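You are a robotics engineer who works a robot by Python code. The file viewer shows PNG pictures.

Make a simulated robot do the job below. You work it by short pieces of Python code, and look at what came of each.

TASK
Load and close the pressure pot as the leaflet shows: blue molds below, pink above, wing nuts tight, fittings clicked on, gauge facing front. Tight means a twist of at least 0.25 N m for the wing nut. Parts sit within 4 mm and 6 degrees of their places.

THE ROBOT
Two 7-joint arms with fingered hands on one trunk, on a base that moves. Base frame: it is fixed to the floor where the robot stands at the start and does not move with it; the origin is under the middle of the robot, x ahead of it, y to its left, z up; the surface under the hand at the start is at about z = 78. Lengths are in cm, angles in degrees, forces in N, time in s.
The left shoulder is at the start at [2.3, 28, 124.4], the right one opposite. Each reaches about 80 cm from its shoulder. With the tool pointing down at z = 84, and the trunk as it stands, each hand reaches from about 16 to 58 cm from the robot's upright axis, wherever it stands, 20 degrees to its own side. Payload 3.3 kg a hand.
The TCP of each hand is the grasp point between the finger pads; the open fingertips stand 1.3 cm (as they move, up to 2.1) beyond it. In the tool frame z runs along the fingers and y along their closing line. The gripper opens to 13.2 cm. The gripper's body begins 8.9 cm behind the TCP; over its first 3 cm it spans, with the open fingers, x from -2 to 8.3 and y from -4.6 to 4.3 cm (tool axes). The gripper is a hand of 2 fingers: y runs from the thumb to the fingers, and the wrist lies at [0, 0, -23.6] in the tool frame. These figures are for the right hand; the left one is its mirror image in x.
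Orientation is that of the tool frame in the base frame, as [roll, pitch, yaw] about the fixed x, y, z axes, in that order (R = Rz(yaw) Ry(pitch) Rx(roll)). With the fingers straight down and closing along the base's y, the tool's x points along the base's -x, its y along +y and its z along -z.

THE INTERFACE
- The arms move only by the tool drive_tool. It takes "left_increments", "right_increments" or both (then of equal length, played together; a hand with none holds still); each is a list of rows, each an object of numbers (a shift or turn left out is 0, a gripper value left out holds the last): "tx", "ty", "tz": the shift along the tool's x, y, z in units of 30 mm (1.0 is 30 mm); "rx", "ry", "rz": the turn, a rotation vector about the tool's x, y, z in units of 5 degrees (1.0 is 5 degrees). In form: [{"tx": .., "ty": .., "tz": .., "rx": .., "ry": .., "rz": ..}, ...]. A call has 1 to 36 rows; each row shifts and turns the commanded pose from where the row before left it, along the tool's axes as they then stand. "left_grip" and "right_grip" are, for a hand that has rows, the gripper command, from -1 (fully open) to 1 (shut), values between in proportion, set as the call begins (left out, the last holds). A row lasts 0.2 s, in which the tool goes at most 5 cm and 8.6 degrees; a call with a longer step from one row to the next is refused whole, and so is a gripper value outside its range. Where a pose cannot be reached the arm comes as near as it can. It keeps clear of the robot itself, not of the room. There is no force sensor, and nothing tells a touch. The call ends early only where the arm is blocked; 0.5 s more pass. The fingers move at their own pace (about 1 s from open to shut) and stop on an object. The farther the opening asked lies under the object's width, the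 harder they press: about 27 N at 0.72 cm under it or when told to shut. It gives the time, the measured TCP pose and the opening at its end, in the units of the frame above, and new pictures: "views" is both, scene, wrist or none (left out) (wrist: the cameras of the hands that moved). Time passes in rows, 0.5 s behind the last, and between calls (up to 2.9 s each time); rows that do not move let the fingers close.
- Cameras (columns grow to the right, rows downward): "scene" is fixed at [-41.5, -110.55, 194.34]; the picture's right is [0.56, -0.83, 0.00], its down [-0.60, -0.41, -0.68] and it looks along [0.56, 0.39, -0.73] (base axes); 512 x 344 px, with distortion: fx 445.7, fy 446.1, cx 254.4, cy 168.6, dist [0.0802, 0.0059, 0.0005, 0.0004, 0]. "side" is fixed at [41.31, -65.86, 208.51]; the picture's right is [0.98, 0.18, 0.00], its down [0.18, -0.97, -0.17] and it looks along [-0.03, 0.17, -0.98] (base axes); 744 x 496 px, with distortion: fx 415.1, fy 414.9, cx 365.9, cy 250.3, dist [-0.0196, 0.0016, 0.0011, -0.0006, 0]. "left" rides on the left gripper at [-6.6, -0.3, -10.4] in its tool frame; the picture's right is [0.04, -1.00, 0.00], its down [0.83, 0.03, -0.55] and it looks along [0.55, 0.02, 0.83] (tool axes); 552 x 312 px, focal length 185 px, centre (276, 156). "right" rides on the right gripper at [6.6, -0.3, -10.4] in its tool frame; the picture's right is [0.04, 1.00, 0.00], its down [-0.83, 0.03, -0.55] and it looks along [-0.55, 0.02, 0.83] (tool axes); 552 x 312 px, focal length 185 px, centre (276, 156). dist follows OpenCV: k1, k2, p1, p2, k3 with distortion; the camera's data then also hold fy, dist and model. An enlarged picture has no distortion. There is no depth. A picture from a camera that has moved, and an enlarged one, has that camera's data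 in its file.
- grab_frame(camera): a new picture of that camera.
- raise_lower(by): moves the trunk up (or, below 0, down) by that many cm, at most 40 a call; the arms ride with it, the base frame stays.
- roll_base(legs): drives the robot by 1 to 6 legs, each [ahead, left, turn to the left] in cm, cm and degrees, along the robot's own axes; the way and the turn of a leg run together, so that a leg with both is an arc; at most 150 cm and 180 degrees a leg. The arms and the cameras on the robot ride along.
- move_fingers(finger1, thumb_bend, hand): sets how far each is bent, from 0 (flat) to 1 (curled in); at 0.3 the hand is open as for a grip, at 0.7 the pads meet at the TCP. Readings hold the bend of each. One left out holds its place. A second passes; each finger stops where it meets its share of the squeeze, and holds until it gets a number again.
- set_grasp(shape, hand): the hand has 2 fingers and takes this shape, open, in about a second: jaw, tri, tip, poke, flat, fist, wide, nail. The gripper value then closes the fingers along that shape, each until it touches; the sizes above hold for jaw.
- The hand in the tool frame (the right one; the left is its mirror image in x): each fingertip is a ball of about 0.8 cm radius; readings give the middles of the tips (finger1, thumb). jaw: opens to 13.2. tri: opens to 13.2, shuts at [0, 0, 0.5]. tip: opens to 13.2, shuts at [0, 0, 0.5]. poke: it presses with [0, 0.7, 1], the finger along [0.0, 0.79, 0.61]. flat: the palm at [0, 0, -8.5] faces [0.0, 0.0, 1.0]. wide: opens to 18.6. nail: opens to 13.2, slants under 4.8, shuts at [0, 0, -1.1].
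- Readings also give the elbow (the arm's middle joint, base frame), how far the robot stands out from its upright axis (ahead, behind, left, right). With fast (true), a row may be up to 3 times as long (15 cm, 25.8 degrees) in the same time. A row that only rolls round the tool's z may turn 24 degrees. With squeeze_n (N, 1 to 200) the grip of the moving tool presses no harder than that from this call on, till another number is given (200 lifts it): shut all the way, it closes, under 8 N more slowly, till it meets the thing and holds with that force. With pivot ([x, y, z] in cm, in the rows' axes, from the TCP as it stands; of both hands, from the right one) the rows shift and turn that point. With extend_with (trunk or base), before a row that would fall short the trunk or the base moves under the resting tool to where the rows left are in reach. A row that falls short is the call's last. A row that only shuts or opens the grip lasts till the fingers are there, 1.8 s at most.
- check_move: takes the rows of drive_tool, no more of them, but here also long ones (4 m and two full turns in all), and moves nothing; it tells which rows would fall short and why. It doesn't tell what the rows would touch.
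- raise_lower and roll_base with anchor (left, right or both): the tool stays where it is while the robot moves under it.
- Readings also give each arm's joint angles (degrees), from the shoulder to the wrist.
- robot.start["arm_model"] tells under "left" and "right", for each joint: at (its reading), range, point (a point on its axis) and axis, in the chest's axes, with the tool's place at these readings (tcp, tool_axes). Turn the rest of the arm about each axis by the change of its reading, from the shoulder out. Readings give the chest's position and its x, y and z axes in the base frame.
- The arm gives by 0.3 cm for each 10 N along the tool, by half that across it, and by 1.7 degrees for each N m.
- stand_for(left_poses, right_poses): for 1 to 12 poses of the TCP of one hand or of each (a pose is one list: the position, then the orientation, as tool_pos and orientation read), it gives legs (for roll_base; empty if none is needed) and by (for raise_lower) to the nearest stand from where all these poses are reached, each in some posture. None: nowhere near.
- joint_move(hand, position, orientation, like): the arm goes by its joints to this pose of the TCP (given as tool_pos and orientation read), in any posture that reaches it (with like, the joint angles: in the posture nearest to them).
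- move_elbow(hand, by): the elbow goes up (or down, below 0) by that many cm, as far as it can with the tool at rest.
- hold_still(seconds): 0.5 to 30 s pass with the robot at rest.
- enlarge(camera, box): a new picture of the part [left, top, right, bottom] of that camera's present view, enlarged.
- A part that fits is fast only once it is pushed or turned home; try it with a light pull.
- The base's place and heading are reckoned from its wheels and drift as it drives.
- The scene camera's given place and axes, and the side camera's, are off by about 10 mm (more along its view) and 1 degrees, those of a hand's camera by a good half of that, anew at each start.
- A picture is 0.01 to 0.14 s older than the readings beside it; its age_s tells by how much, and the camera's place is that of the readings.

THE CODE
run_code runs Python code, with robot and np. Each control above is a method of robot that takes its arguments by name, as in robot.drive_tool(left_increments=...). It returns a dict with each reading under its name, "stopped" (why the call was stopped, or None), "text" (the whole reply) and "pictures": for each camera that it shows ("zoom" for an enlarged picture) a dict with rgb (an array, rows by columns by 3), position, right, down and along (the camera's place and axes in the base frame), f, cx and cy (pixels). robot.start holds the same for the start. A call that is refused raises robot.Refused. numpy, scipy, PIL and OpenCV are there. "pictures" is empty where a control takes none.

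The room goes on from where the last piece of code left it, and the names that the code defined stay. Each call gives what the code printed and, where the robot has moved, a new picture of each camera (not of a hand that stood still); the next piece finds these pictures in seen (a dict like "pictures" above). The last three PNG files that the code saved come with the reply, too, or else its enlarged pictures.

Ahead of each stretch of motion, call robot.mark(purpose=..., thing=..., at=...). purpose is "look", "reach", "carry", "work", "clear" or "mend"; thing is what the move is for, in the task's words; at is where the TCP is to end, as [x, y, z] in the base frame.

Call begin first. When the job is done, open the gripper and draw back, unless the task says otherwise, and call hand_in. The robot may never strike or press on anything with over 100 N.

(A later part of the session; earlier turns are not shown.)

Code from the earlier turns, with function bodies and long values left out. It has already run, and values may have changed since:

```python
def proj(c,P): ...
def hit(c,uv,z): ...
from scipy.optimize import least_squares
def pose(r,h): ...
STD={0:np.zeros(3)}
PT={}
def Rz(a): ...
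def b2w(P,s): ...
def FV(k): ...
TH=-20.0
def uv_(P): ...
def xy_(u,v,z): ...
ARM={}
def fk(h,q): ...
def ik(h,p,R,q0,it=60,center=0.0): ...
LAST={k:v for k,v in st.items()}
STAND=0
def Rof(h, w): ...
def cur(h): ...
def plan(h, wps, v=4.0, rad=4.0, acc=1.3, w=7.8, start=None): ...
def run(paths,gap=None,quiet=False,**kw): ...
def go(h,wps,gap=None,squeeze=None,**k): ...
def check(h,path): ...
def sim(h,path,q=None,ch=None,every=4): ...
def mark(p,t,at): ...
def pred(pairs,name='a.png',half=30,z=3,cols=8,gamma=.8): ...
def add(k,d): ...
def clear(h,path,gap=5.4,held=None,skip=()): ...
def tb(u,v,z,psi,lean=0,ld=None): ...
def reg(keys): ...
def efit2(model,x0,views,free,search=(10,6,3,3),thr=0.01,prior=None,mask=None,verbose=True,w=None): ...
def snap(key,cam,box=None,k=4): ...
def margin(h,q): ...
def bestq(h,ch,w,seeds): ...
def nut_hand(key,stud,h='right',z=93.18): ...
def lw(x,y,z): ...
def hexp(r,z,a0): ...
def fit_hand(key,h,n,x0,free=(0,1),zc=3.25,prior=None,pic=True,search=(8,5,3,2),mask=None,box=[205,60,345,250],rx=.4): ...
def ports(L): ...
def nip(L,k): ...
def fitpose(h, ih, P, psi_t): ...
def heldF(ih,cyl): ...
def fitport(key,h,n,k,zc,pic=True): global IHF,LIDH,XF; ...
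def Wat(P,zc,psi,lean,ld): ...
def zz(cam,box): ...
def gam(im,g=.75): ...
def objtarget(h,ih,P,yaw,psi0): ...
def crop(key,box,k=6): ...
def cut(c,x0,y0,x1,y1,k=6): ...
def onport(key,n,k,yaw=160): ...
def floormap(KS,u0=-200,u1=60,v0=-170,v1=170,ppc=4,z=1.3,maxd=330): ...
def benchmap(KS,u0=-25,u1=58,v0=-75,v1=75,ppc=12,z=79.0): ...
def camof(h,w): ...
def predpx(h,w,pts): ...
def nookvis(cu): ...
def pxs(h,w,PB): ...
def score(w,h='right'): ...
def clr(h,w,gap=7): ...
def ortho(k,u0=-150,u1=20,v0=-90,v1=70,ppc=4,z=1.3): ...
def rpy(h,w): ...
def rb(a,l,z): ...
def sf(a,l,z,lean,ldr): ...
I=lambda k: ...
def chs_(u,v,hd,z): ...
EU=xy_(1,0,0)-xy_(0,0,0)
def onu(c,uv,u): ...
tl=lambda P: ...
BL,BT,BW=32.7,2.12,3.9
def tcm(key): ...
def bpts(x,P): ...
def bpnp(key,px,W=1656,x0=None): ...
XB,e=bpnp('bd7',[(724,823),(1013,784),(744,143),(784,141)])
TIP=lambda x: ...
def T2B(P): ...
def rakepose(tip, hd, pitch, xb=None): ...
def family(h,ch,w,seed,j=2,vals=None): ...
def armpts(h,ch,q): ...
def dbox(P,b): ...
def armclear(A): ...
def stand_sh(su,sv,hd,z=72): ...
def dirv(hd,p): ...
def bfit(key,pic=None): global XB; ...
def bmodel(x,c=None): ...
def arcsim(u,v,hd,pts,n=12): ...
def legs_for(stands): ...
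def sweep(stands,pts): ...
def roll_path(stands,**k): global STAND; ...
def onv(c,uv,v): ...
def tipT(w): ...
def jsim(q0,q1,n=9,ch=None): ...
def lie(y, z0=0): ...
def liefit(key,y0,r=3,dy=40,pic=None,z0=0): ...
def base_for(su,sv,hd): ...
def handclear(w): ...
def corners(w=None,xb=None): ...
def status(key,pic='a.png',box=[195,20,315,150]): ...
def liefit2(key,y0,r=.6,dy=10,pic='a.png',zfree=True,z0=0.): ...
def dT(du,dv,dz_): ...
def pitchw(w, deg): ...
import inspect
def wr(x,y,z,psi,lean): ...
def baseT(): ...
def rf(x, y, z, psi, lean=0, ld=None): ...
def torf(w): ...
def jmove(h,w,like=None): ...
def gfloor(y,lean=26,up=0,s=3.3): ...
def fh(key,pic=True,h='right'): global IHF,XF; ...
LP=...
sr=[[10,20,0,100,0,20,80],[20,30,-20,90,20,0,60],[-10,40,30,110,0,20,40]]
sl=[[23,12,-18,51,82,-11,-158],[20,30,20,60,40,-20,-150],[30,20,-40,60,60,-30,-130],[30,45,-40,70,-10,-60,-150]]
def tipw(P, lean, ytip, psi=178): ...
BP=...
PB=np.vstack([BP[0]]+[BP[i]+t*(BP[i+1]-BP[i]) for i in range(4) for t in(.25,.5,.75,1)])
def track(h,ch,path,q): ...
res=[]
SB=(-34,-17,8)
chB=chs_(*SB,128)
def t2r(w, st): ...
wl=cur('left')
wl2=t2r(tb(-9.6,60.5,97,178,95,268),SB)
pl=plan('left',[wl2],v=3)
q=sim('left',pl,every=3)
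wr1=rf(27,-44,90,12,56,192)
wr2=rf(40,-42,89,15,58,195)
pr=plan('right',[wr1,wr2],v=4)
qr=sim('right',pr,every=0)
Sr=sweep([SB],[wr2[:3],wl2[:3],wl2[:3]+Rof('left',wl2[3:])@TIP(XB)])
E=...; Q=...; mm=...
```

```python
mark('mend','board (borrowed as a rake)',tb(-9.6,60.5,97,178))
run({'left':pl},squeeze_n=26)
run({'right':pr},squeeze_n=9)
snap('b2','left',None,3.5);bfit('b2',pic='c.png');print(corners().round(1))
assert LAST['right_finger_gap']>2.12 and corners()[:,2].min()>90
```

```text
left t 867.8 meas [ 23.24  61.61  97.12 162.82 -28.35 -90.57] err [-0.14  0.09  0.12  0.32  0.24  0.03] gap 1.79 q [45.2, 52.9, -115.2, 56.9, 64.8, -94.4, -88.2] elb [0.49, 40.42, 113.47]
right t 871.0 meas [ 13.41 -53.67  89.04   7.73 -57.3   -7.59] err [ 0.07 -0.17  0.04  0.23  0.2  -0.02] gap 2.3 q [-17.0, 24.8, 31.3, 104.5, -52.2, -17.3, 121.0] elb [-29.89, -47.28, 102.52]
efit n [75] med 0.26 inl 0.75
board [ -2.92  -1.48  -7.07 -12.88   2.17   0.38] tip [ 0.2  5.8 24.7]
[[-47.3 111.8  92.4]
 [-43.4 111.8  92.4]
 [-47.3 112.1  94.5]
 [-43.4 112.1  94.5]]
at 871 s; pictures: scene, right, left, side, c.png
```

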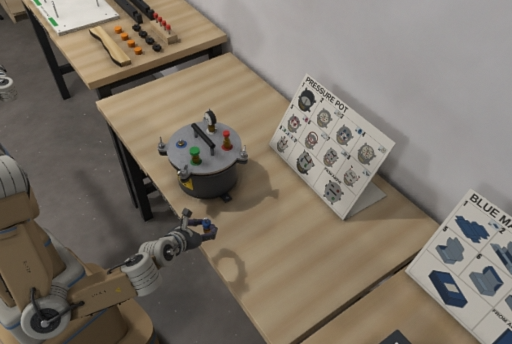

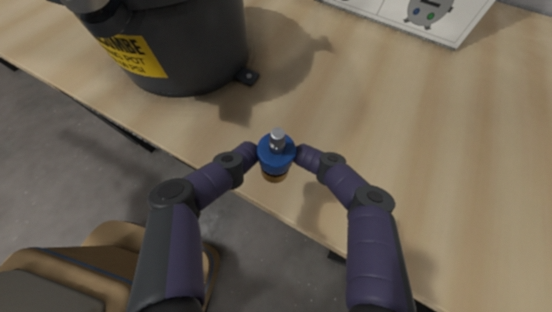

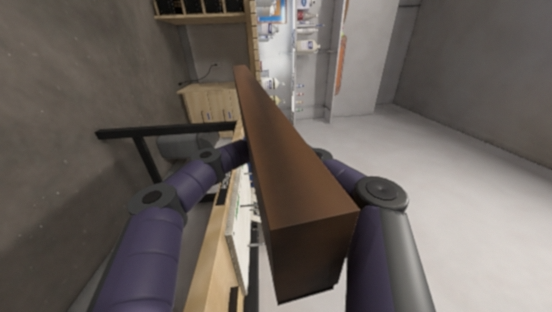

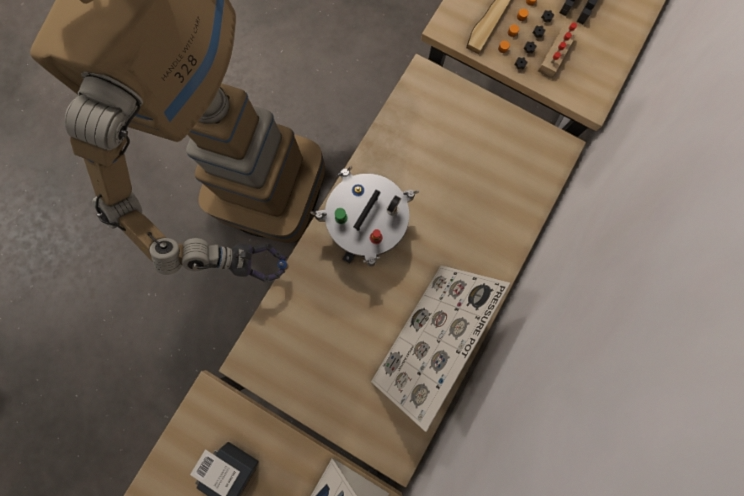

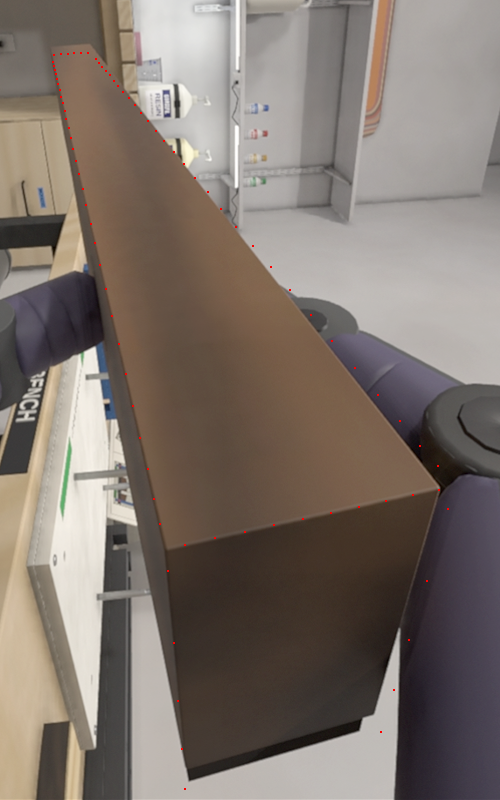

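```python
roll_path([SB])
snap('b3','left',None,3.5);gam(I('b3'),.8).save('a.png')
snap('s13','side',[330,0,530,140],6);gam(I('s13'),.8).save('b.png')
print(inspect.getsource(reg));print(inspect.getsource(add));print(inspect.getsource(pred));print(PT.keys());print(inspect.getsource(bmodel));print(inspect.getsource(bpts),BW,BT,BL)
```

```text
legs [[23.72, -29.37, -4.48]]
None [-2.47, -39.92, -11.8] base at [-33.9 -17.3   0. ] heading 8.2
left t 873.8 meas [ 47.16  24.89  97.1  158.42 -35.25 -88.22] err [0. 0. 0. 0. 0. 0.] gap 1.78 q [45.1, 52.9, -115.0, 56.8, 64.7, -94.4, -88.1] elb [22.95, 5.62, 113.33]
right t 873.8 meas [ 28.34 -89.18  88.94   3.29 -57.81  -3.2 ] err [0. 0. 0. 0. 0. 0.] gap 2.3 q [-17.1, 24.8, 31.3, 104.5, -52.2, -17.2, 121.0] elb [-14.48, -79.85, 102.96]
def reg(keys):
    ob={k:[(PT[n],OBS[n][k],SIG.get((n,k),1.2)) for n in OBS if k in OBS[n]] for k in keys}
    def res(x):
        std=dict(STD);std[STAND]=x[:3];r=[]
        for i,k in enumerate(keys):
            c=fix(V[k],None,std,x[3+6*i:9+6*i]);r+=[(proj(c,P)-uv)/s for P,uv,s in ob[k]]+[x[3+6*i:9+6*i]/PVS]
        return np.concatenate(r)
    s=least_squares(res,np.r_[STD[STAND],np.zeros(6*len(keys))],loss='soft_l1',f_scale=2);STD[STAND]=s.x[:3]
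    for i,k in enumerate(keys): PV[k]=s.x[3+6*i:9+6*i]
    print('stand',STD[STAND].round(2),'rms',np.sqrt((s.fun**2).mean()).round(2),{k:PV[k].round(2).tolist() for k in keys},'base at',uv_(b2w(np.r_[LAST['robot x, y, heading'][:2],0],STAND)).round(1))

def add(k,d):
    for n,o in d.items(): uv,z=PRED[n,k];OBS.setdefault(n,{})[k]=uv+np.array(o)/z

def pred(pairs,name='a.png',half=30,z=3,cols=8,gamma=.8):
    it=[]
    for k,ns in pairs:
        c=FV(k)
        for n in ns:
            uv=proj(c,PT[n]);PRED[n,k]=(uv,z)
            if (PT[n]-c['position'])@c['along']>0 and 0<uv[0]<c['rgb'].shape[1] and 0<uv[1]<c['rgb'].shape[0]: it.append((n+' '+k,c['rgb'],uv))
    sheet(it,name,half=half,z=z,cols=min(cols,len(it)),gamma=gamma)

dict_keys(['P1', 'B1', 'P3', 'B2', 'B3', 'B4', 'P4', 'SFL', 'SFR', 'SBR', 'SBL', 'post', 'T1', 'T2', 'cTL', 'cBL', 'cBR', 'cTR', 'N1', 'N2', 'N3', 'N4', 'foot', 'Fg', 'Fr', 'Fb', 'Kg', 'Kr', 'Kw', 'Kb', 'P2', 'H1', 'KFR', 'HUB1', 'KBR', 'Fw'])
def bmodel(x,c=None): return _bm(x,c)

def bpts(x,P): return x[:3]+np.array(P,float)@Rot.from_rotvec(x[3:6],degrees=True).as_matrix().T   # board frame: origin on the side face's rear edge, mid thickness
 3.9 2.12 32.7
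at 874 s; pictures: scene, right, left, side, a.png, b.png
```

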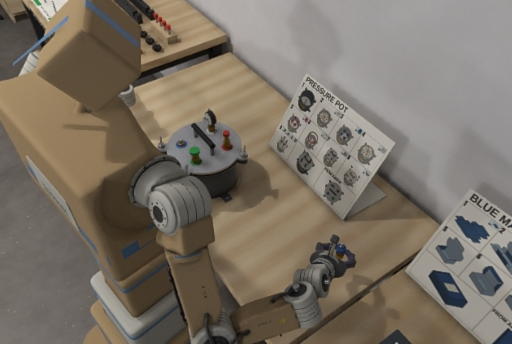

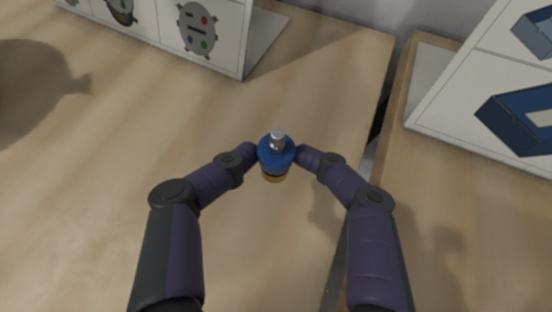

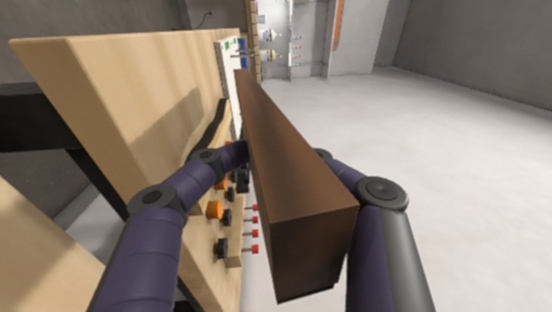

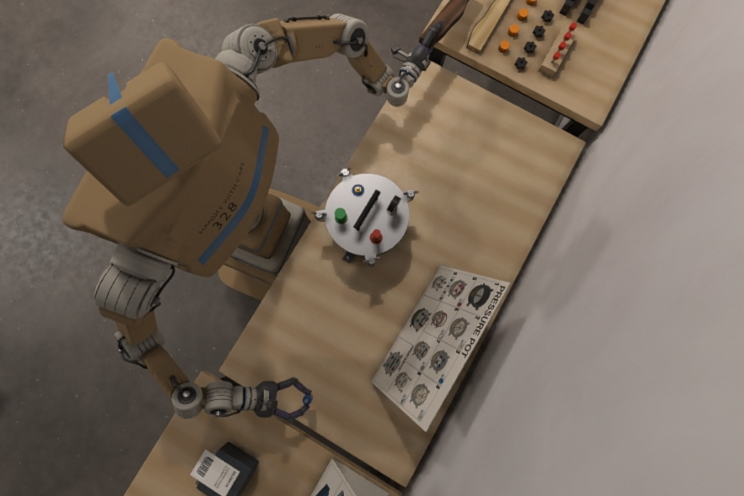

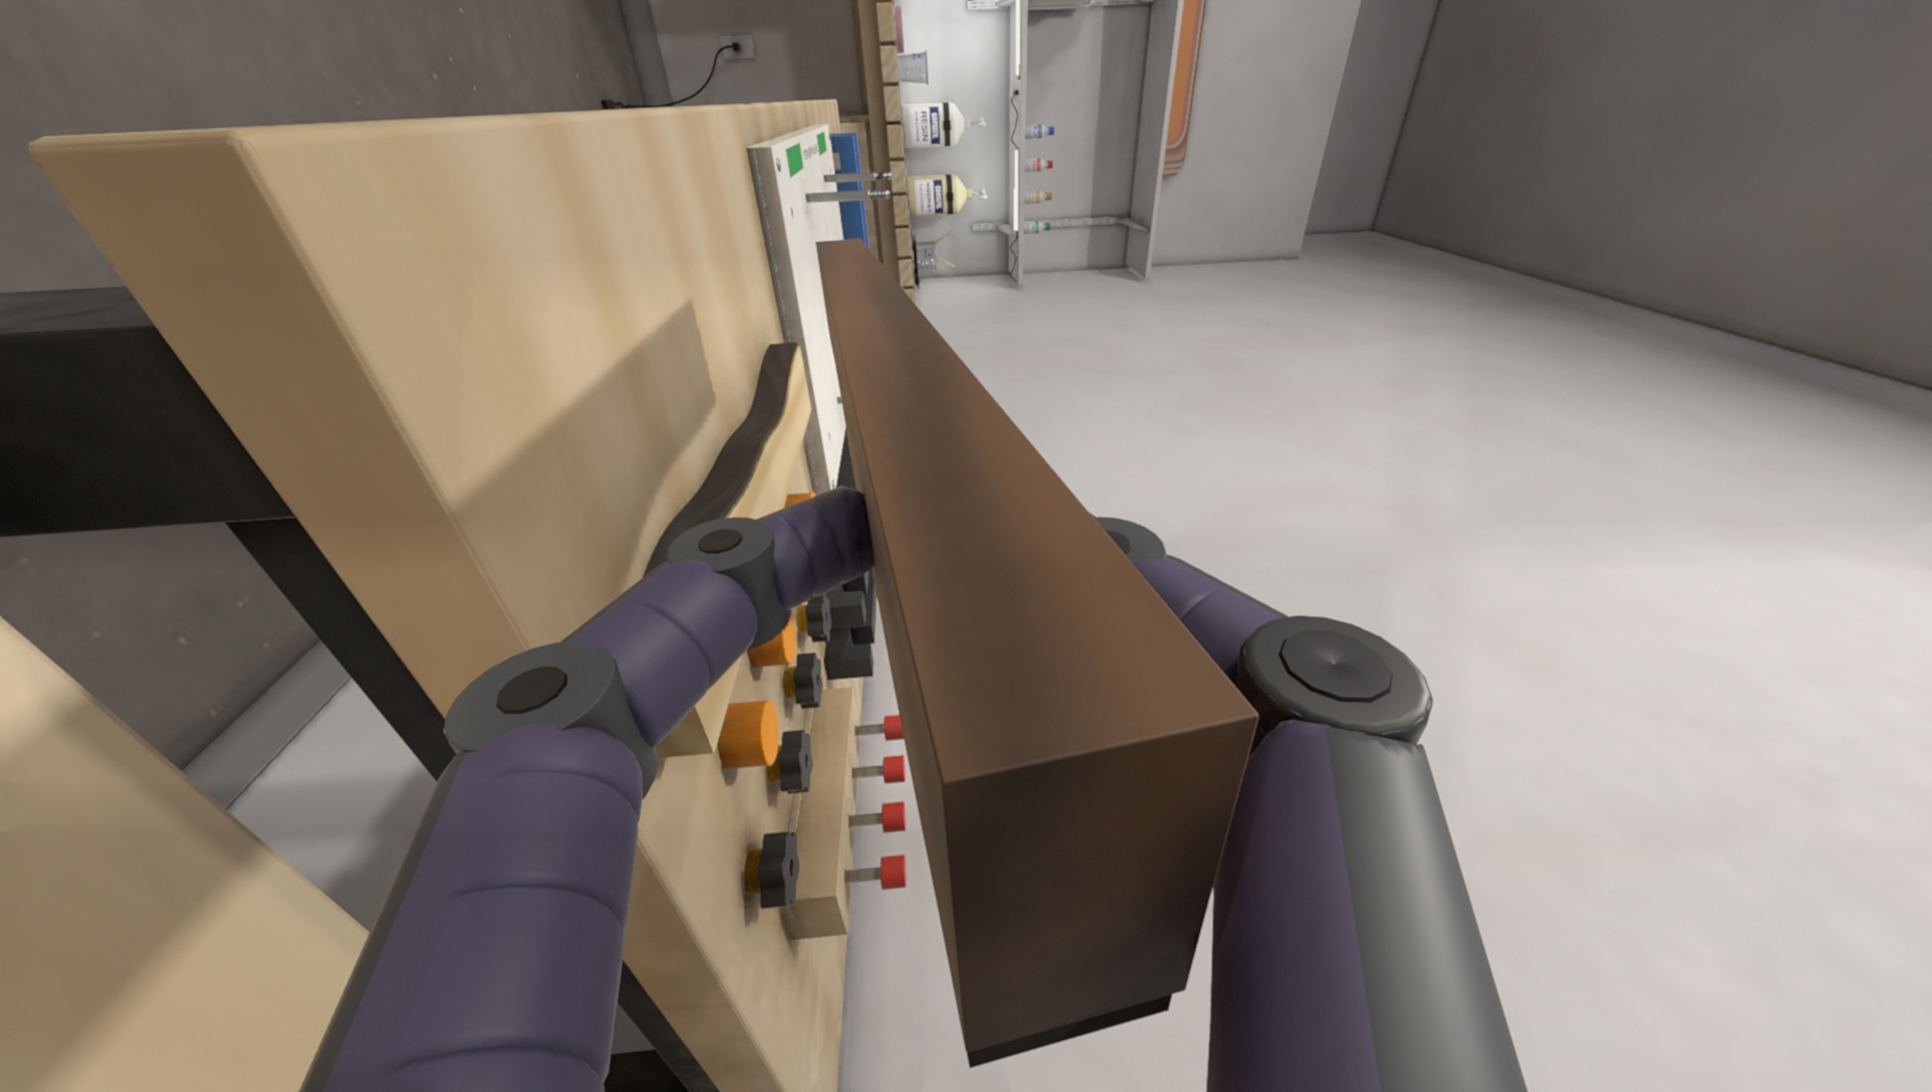

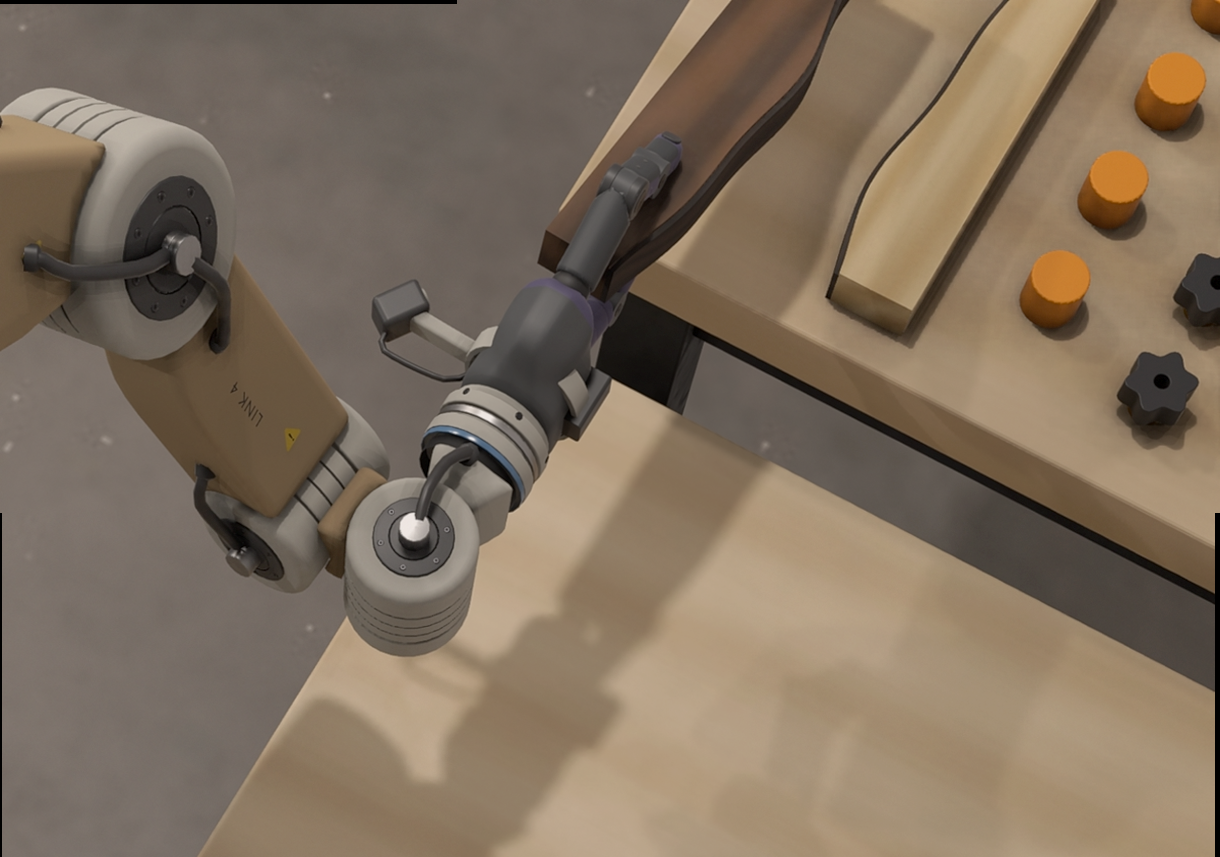

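```python
c=FV('b3')
for p in[(238,138),(600,115),(838,100),(400,420),(520,635),(650,862),(790,1088)]: print(p,uv_(hit(c,np.array(p,float),86.3)).round(2))
print('under corner',onu(c,np.array([32.,147]),-16.3) if False else '')
bfit('b3',pic='c.png');print(corners().round(2))
p_,R_=pose(LAST,'left');print(uv_(b2w(p_+bpts(XB,[(0,BT/2,0),(BW,BT/2,0)])@R_.T,STAND)).round(2))
cs=FV('s13');s=I('s13').width/1220
for p in[(541,231),(567,247)]: print(uv_(hit(cs,np.array(p)*s,98.9)).round(2))
for p in[(668,266),(1210,548)]: print(uv_(hit(cs,np.array(p)*s,86.3)).round(2))
print(uv_(hit(cs,np.array([668,140.])*s,99.4)).round(2),uv_(b2w(p_+R_@LAST['left_fingertips'][1],STAND)).round(2))
```

```text
(238, 138) [-15.71  64.39  86.3 ]
(600, 115) [-15.68  79.85  86.3 ]
(838, 100) [-15.5  191.29  86.3 ]
(400, 420) [-10.82  64.39  86.3 ]
(520, 635) [-4.98 64.28 86.3 ]
(650, 862) [ 5.66 64.23 86.3 ]
(790, 1088) [31.08 64.8  86.3 ]
under corner 
efit n [81] med 0.32 inl 0.74
board [ -2.9   -1.5   -7.07 -12.84   2.37   1.15] tip [ 0.3  5.8 24.7]
[[-10.27  85.63  92.45]
 [ -6.39  85.35  92.39]
 [-10.22  85.92  94.55]
 [ -6.33  85.63  94.49]]
[[-12.58  53.32  96.92]
 [ -8.7   53.04  96.86]]
[-13.24  53.57  98.9 ]
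[-11.71  53.44  98.9 ]
[-9.43 64.36 86.3 ]
[23.79 64.12 86.3 ]
[-10.1   60.76  99.4 ] [-9.43 60.84 98.6 ]
at 874 s; pictures: c.png
```

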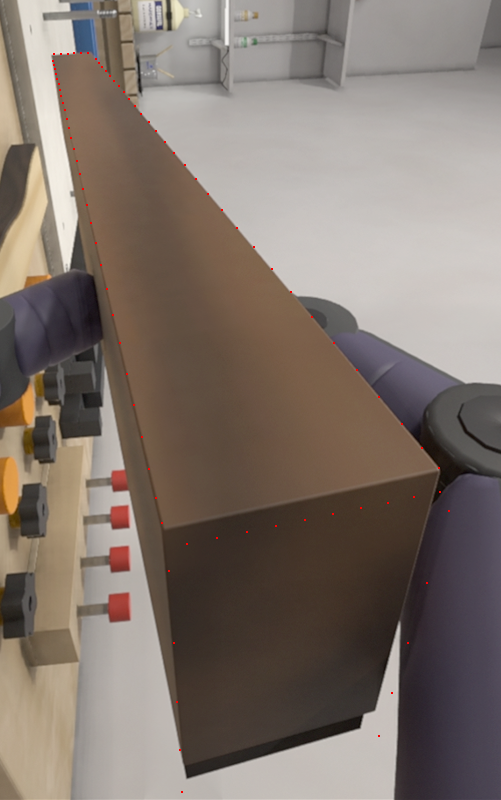

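```python
STD[STAND]=STD[STAND].copy();STD[STAND][:2]+=-.6*np.array(EU)[:2]
print(uv_(hit(FV('b3'),np.array([238.,138]),86.3)).round(2))
XB[2]=-6.65
def near(w,w0): w=w.copy();w[3]=w0[3]+(w[3]-w0[3]+180)%360-180;return w
w0=cur('left');wa=near(tb(-9.4,61.9,92,182,93,272),w0);wb=near(tb(-9.4,62,87.45,182,87.5,272),w0)
print(corners(wa).round(2))
p=plan('left',[(wa,2),(wb,1)],rad=1.5);r=check('left',p);q=sim('left',p,every=3)
BP=[wb,near(tb(-9.4,53,87.8,182,74,272),w0),near(tipw((-9.6,53.4,87.45),45,3.1,182),w0),near(tipw((-9.6,66.1,87.45),45,3.1,182),w0)]
p2=plan('left',BP[1:],start=wb);r=check('left',np.vstack([p,p2]));q=sim('left',p2,q=q,every=3)
```

```text
[-16.31  64.39  86.3 ]
[[-11.93  87.12  86.5 ]
 [ -8.03  87.09  86.44]
 [-11.89  87.48  88.59]
 [ -7.99  87.45  88.52]]
check 8 every row is in reach
left fingertips at the last pose, as now bent (base frame): [[48.3, 26.4, 85.8], [48.3, 26.4, 89.0]]
0 [ 47.3  25.1  96.3 159.  -34.2 -88.3] [  42.   51. -109.   53.   59.  -92.  -86.] 0.0 elbow [ 23.   5. 112.]
3 [ 48.2  26.   91.2 162.  -28.5 -87.5] [ 34.  41. -88.  33.  37. -78. -72.] 0.01 elbow [ 22.   1. 108.]
6 [ 48.2  26.   88.2 162.  -27.3 -84.1] [ 34.  36. -84.  24.  28. -71. -64.] 0.01 elbow [ 23.  -1. 107.]
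7 [ 48.2  26.   87.4 162.  -27.  -83.2] [ 34.  34. -83.  21.  25. -69. -62.] 0.01 elbow [ 23.  -2. 107.]
check 20 every row is in reach
left fingertips at the last pose, as now bent (base frame): [[49.7, 30.9, 88.5], [50.3, 33.0, 90.8]]
0 [ 48.   25.3  87.5 162.  -26.7 -82.1] [ 33.  37. -82.  29.  31. -72. -68.] 0.0 elbow [ 22.  -0. 107.]
3 [ 45.4  18.3  88.  162.  -22.1 -68. ] [ 31.  52. -81.  71.  49. -92. -89.] 0.0 elbow [ 21.   6. 111.]
6 [ 45.7  19.6  89.6 162.  -15.3 -47.2] [   6.   47.  -15.   86.   33.  -85. -116.] 0.0 elbow [ 14.   7. 108.]
9 [ 49.1  29.1  90.  162.  -13.9 -42.8] [  18.   41.    9.   61.   16.  -68. -130.] 0.01 elbow [ 19.   4. 108.]
11 [ 50.   31.7  90.  162.  -13.9 -42.8] [  24.   42.    9.   50.   13.  -62. -130.] 0.0 elbow [ 21.   4. 110.]
at 874 s; pictures: scene, side
```

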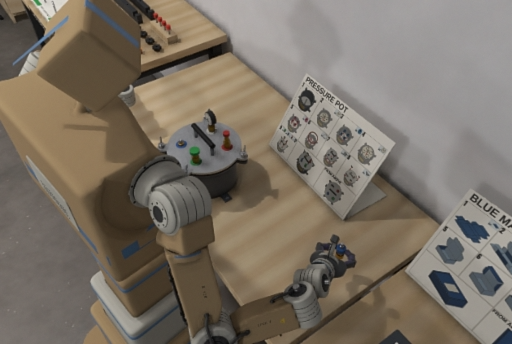

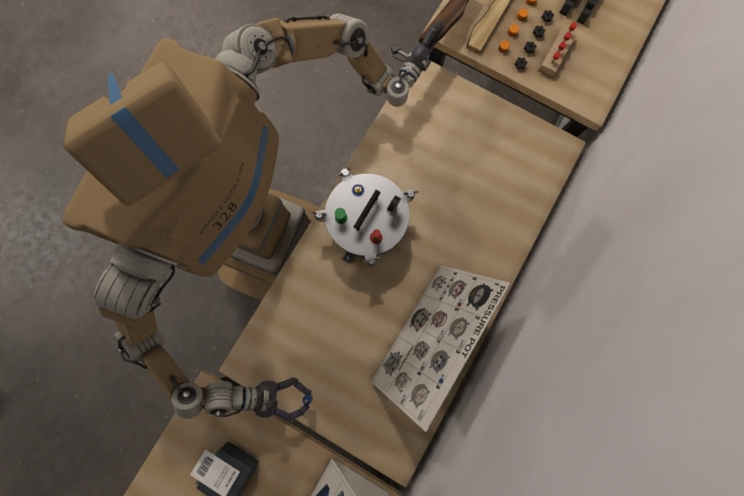

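```python
wa0=near(tb(-9.4,61.9,94,182,94,272),w0)
p=plan('left',[(wa0,2),(wa,1.5),(wb,1)],rad=1.)
mark('mend','board (borrowed as a rake)',wb)
run({'left':p},squeeze_n=26)
XB[3]=2.;XB[:3]=np.array([-2.9,0.3,-6.65])
snap('b4','left',None,3.5);bfit('b4',pic='c.png');print(corners().round(2));print(LAST['right_finger_gap'])
p_,R_=pose(LAST,'left');print(uv_(b2w(p_+bpts(XB,[(0,BT/2,0),(BW,BT/2,0)])@R_.T,STAND)).round(2))
gam(I('b4'),.8).save('a.png')
```

```text
left t 876.0 meas [ 48.22  26.05  87.56 162.19 -27.05 -83.21] err [-0.03  0.01  0.11  0.17 -0.01  0.  ] gap 1.81 q [33.2, 36.2, -82.9, 24.4, 27.7, -70.5, -63.8] elb [22.14, -0.94, 107.28]
efit n [68] med 0.58 inl 0.65
board [-2.29  0.31 -6.85  2.03 -1.88  0.12] tip [-1.4 -0.8 25.9]
[[-13.68  87.68  86.21]
 [ -9.79  87.94  86.21]
 [-13.68  87.7   88.33]
 [ -9.79  87.96  88.33]]
2.3
[[-11.48  55.05  86.48]
 [ -7.59  55.32  86.48]]
at 876 s; pictures: scene, left, side, c.png, a.png
```

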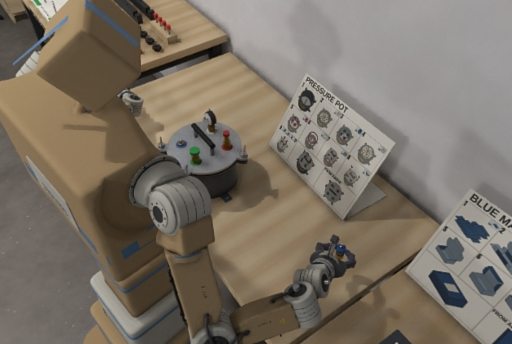

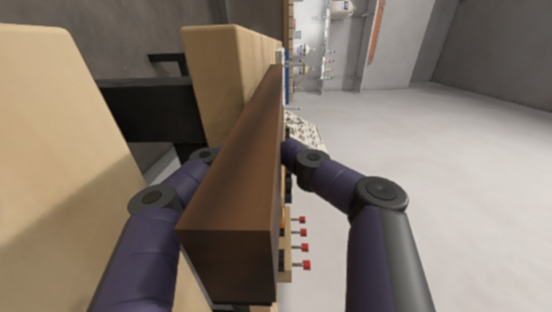

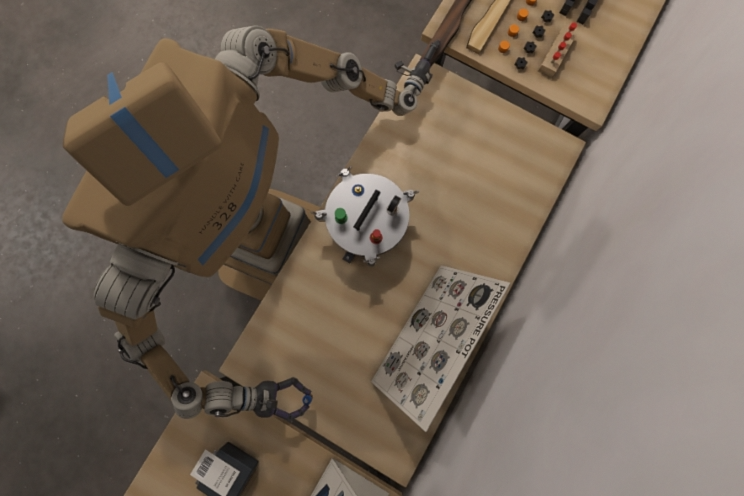

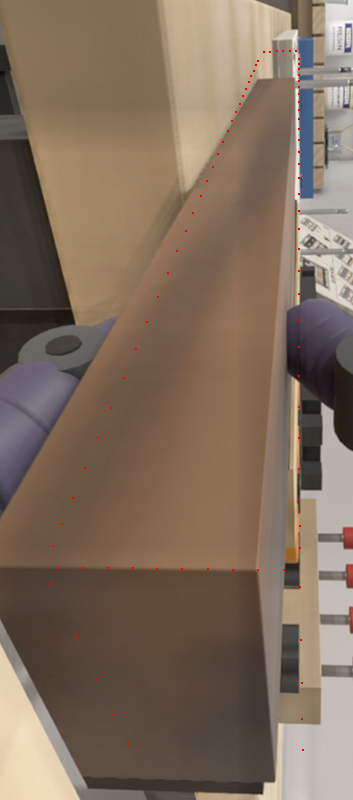

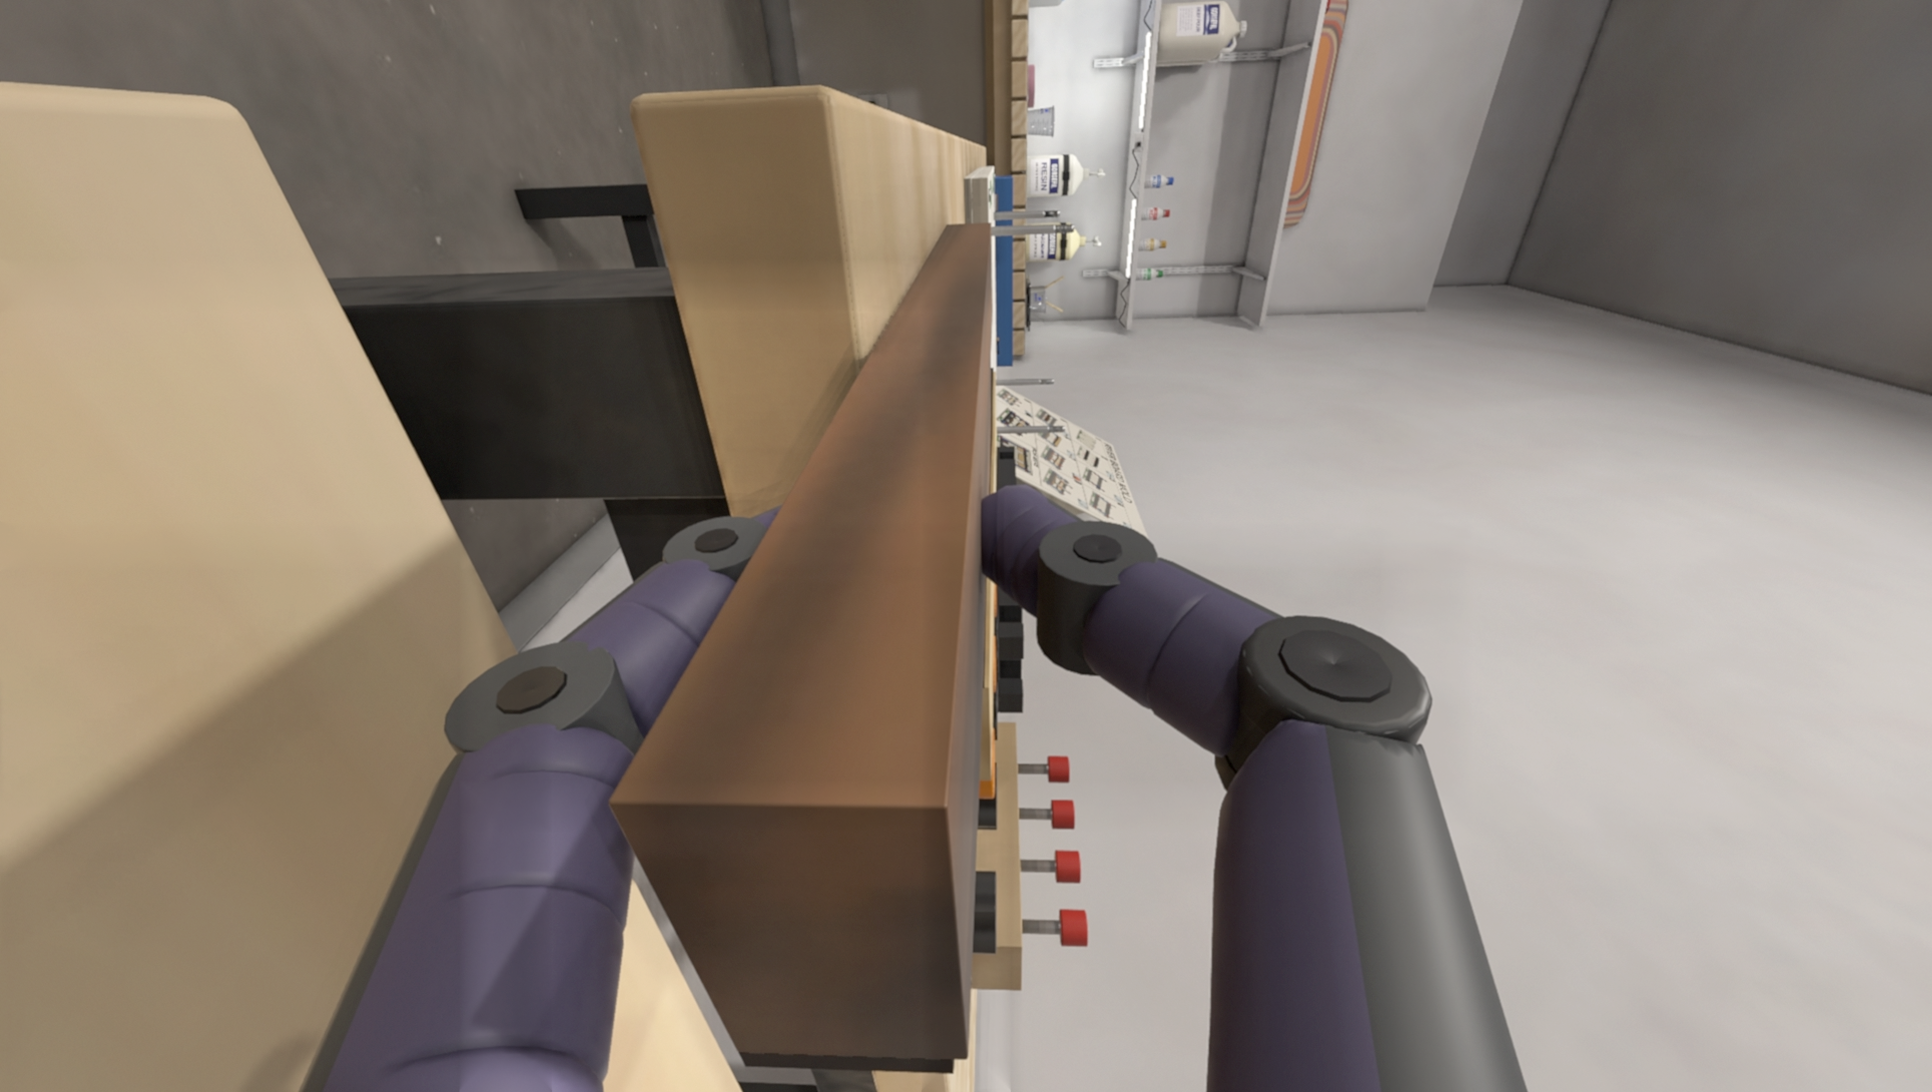

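```python
c=tcm('b4');UV=np.array([(612,802),(945,807),(947,226),(989,224),(965,1056)],float);PP=[(0,BT/2,0),(0,-BT/2,0),(0,BT/2,BL),(0,-BT/2,BL),(BW,-BT/2,0)]
s=least_squares(lambda x:np.r_[(proj(c,bpts(x,PP))-UV).ravel(),x[5]*3],XB);XB=s.x;print(XB.round(2),s.fun.round(1))
XB=efit2(bmodel,XB,[c],range(6),search=(6,3,3),thr=.004,prior={5:1});print(XB.round(2))
print(corners().round(2));print(uv_(b2w(p_+bpts(XB,[(0,BT/2,0),(BW,BT/2,0)])@R_.T,STAND)).round(2))
c=FV('b4');print(uv_(onv(c,np.array([824.,88]),64.3)).round(2),uv_(onv(c,np.array([858.,365]),64.3)).round(2),uv_(hit(c,np.array([238.,106]),78.08)))
```

```text
[-2.59  0.67 -7.03  2.05  0.96  0.1 ] [ 4.4 -1.1 -3.8 -2.6 -1.4 -2.3 -0.3 -1.9 -0.4  6.4  0.3]
efit n [85] med 0.38 inl 0.84
[-2.73  0.64 -7.14  2.13  1.15 -0.24]
[[-12.37  87.43  85.96]
 [ -8.47  87.49  85.99]
 [-12.39  87.45  88.08]
 [ -8.49  87.5   88.11]]
[[-11.9   54.74  86.17]
 [ -8.    54.79  86.2 ]]
[-83.48  76.5   85.92] [-79.47  77.96  85.93] [-16.19150045  62.5820287   78.08      ]
at 876 s; pictures: none, as the robot has not moved
```

```python
w0=cur('left')
w1=near(tb(-9.4,54.5,87.45,182,80,272),w0);w2=near(tipw((-9.55,52.2,85.2),68,3.1,181),w0);w3=near(tipw((-9.6,52.8,87.4),45,3.1,180),w0)
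p=plan('left',[w1,w2,w3],v=3,rad=1.2);p=np.vstack([w0,p])
for w in p:
    T_=uv_(b2w(w[:3]+np.array([[0,3.1,.5],[0,-3.1,.5],[0,4.7,-2.],[0,-4.7,-2.]])@Rof('left',w[3:]).T,STAND));print(T_[:,1:].round(1).tolist())
r=check('left',np.vstack([p,near(tipw((-9.6,66.1,87.4),45,3.1,180),w0)]));assert 'every row' in r['text']
mark('clear','board (borrowed as a rake)',w3)
run({'left':p},{'left':4.6},squeeze_n=9)
snap('b5','left',None,3.5);gam(I('b5'),.8).save('a.png');print(LAST['left_fingertips'],LAST['right_finger_gap'])
```

```text
[[62.4, 84.3], [62.6, 90.5], [59.8, 82.8], [60.2, 92.2]]
[[61.4, 84.3], [61.8, 90.5], [58.9, 82.9], [59.4, 92.3]]
[[59.2, 84.3], [59.8, 90.5], [56.6, 83.0], [57.5, 92.3]]
[[56.1, 84.3], [57.0, 90.4], [53.4, 83.1], [54.8, 92.4]]
[[53.6, 84.6], [55.2, 90.6], [50.8, 83.7], [53.1, 92.8]]
[[52.4, 85.2], [54.7, 91.0], [49.4, 84.7], [53.0, 93.4]]
[[52.4, 85.9], [55.4, 91.3], [49.4, 85.7], [54.1, 93.9]]
[[52.6, 86.6], [56.3, 91.5], [49.6, 86.8], [55.3, 94.3]]
[[52.7, 87.2], [56.9, 91.7], [49.8, 87.7], [56.2, 94.6]]
[[52.8, 87.4], [57.2, 91.8], [49.9, 88.0], [56.5, 94.7]]
check 11 every row is in reach
left fingertips at the last pose, as now bent (base frame): [[49.7, 30.8, 88.2], [50.3, 32.6, 90.8]]
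left t 879.3 meas [ 45.4   19.17  89.95 159.92 -15.21 -42.25] err [-0.14 -0.02  0.   -0.1   0.18  0.04] gap 4.74 q [2.6, 42.3, -2.5, 89.7, 27.5, -85.2, -122.2] elb [13.16, 5.67, 106.75]
[[0.04, 3.12, 0.53], [0.06, -3.2, 0.52]] 2.3
at 879 s; pictures: scene, left, side, a.png
```

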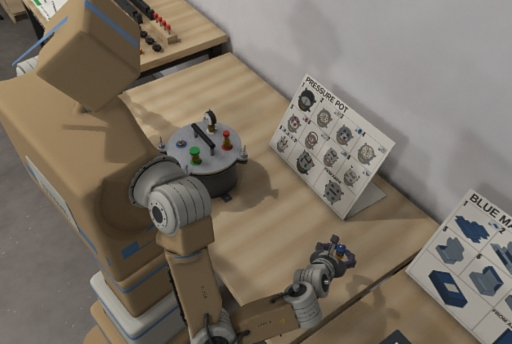

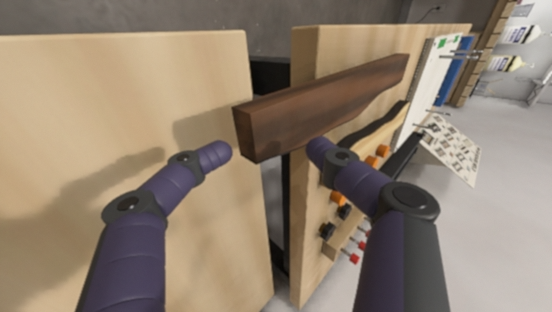

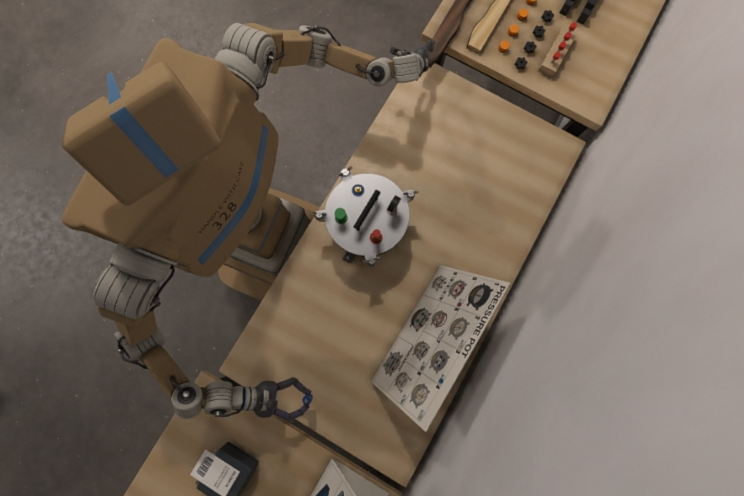

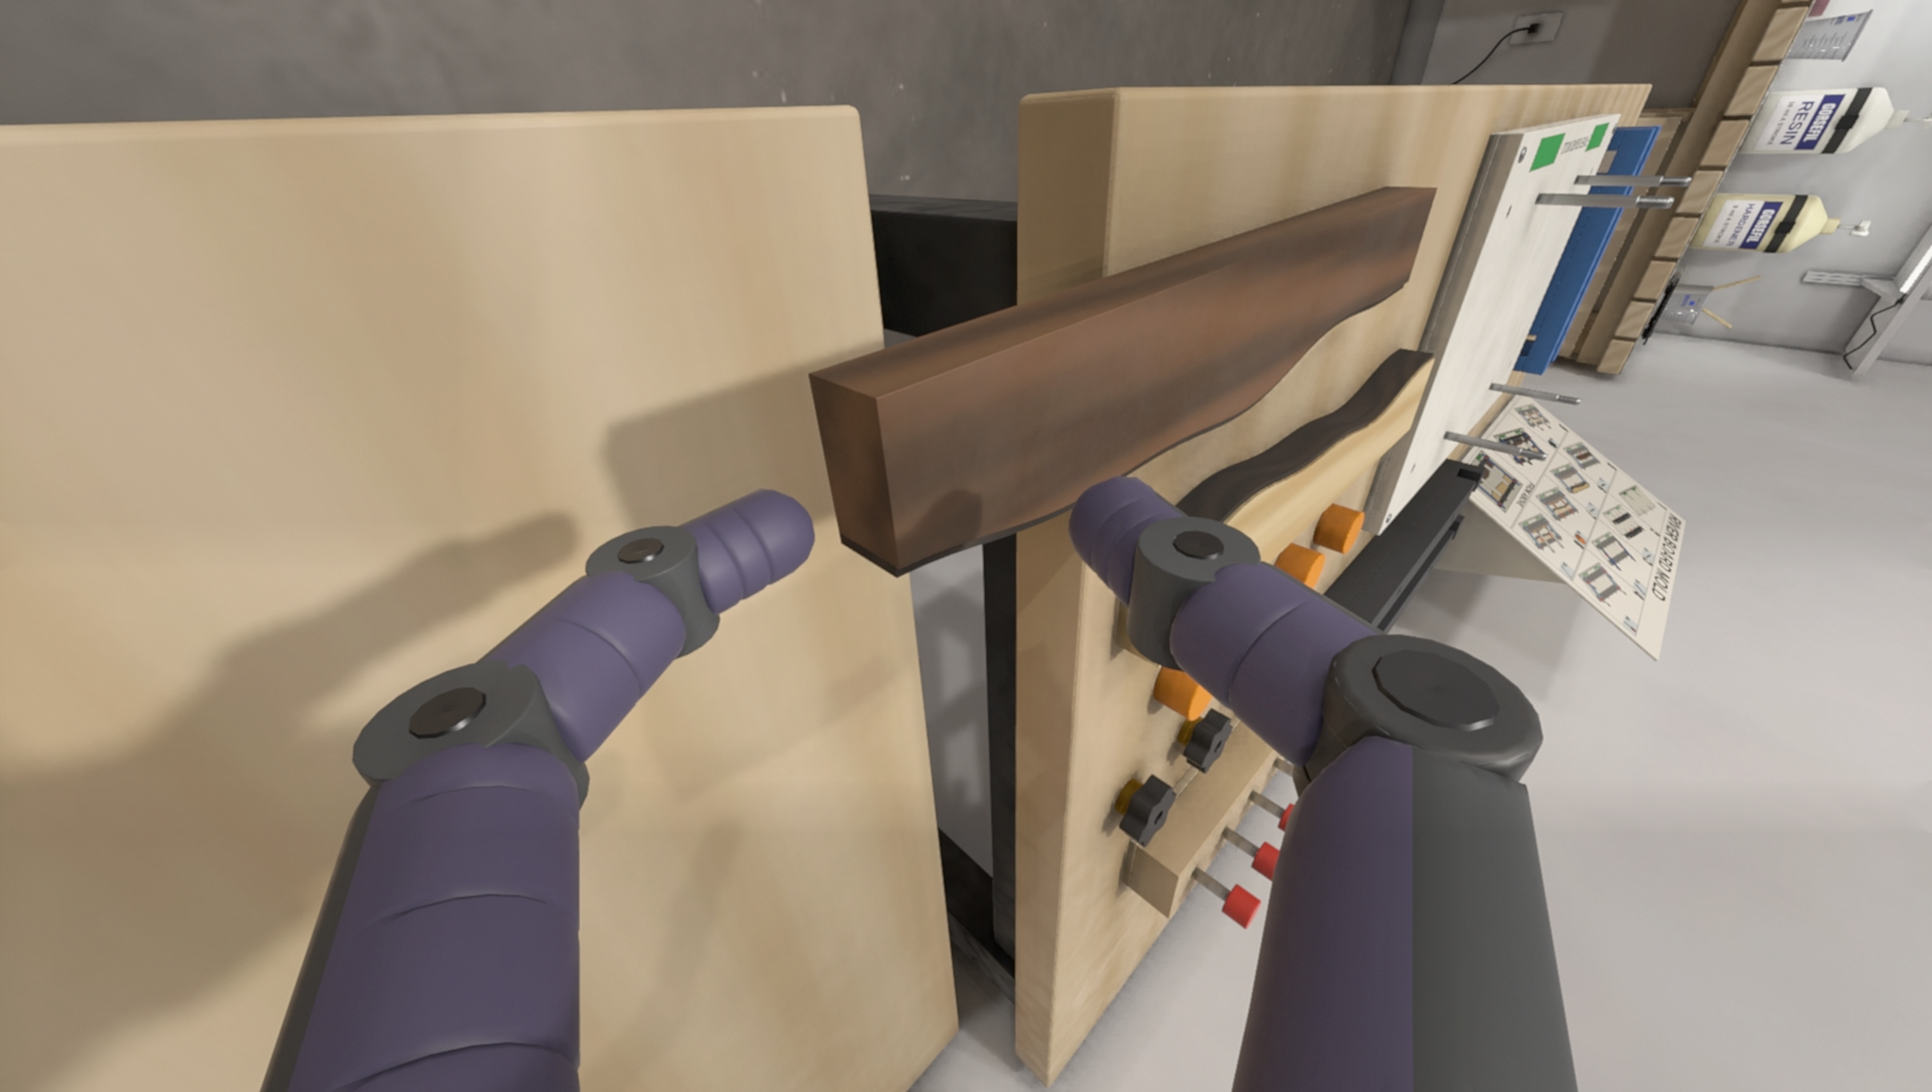

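```python
c=FV('b5');UV=np.array([(810,376),(876,399),(897,574),(1436,189),(1387,187)],float)
def bw(x):
    a=np.radians(x[3]);d=np.array([np.cos(a),np.sin(a)]);n=np.array([np.sin(a),-np.cos(a)]);f=lambda s,t,z:xy_(*(x[:2]+s*d+t*n),x[2]+z)
    return np.array([f(0,0,0),f(0,0,BT),f(0,4.,BT),f(BL,0,BT),f(BL,0,0)])
s=least_squares(lambda x:(proj(c,bw(x))-UV).ravel(),[-11.9,54.8,86.2,90]);print(s.x.round(2),s.fun.round(1));xb=s.x
print(uv_(hit(c,np.array([1118.,90]),xb[2])).round(2))
p_,R_=pose(LAST,'left');print(uv_(b2w(p_+R_@LAST['left_fingertips'][0],STAND)).round(2))
```

```text
[-11.92  54.78  86.09  91.06] [-1.  -2.5 -0.3 -1.4  3.8  5.  -2.  -1.1 -3.4 -0.2]
[-16.44  64.66  86.09]
[-9.7  52.73 87.37]
at 879 s; pictures: none, as the robot has not moved
```

```python
w0=cur('left')
w4=near(tipw((-9.85,53.8,87.35),45,3.1,180),w0);w5=near(tipw((-9.75,66.4,87.35),45,3.1,180),w0)
mark('mend','board (borrowed as a rake)',w5)
go('left',[w4,w5],squeeze=9,v=1.6,rad=.5,acc=.6)
snap('b6','left',None,3.5);gam(I('b6'),.8).save('a.png');print(LAST['left_fingertips'],LAST['right_finger_gap'])
```

```text
left t 881.9 meas [ 49.91  32.12  89.9  160.   -15.36 -42.19] err [-0.14  0.09  0.   -0.02  0.03  0.09] gap 4.6 q [22.0, 41.9, 13.0, 52.4, 10.9, -60.7, -132.6] elb [19.82, 4.42, 109.22]
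[[0.04, 3.12, 0.53], [0.06, -3.2, 0.52]] 2.3
at 882 s; pictures: scene, left, side, a.png
```

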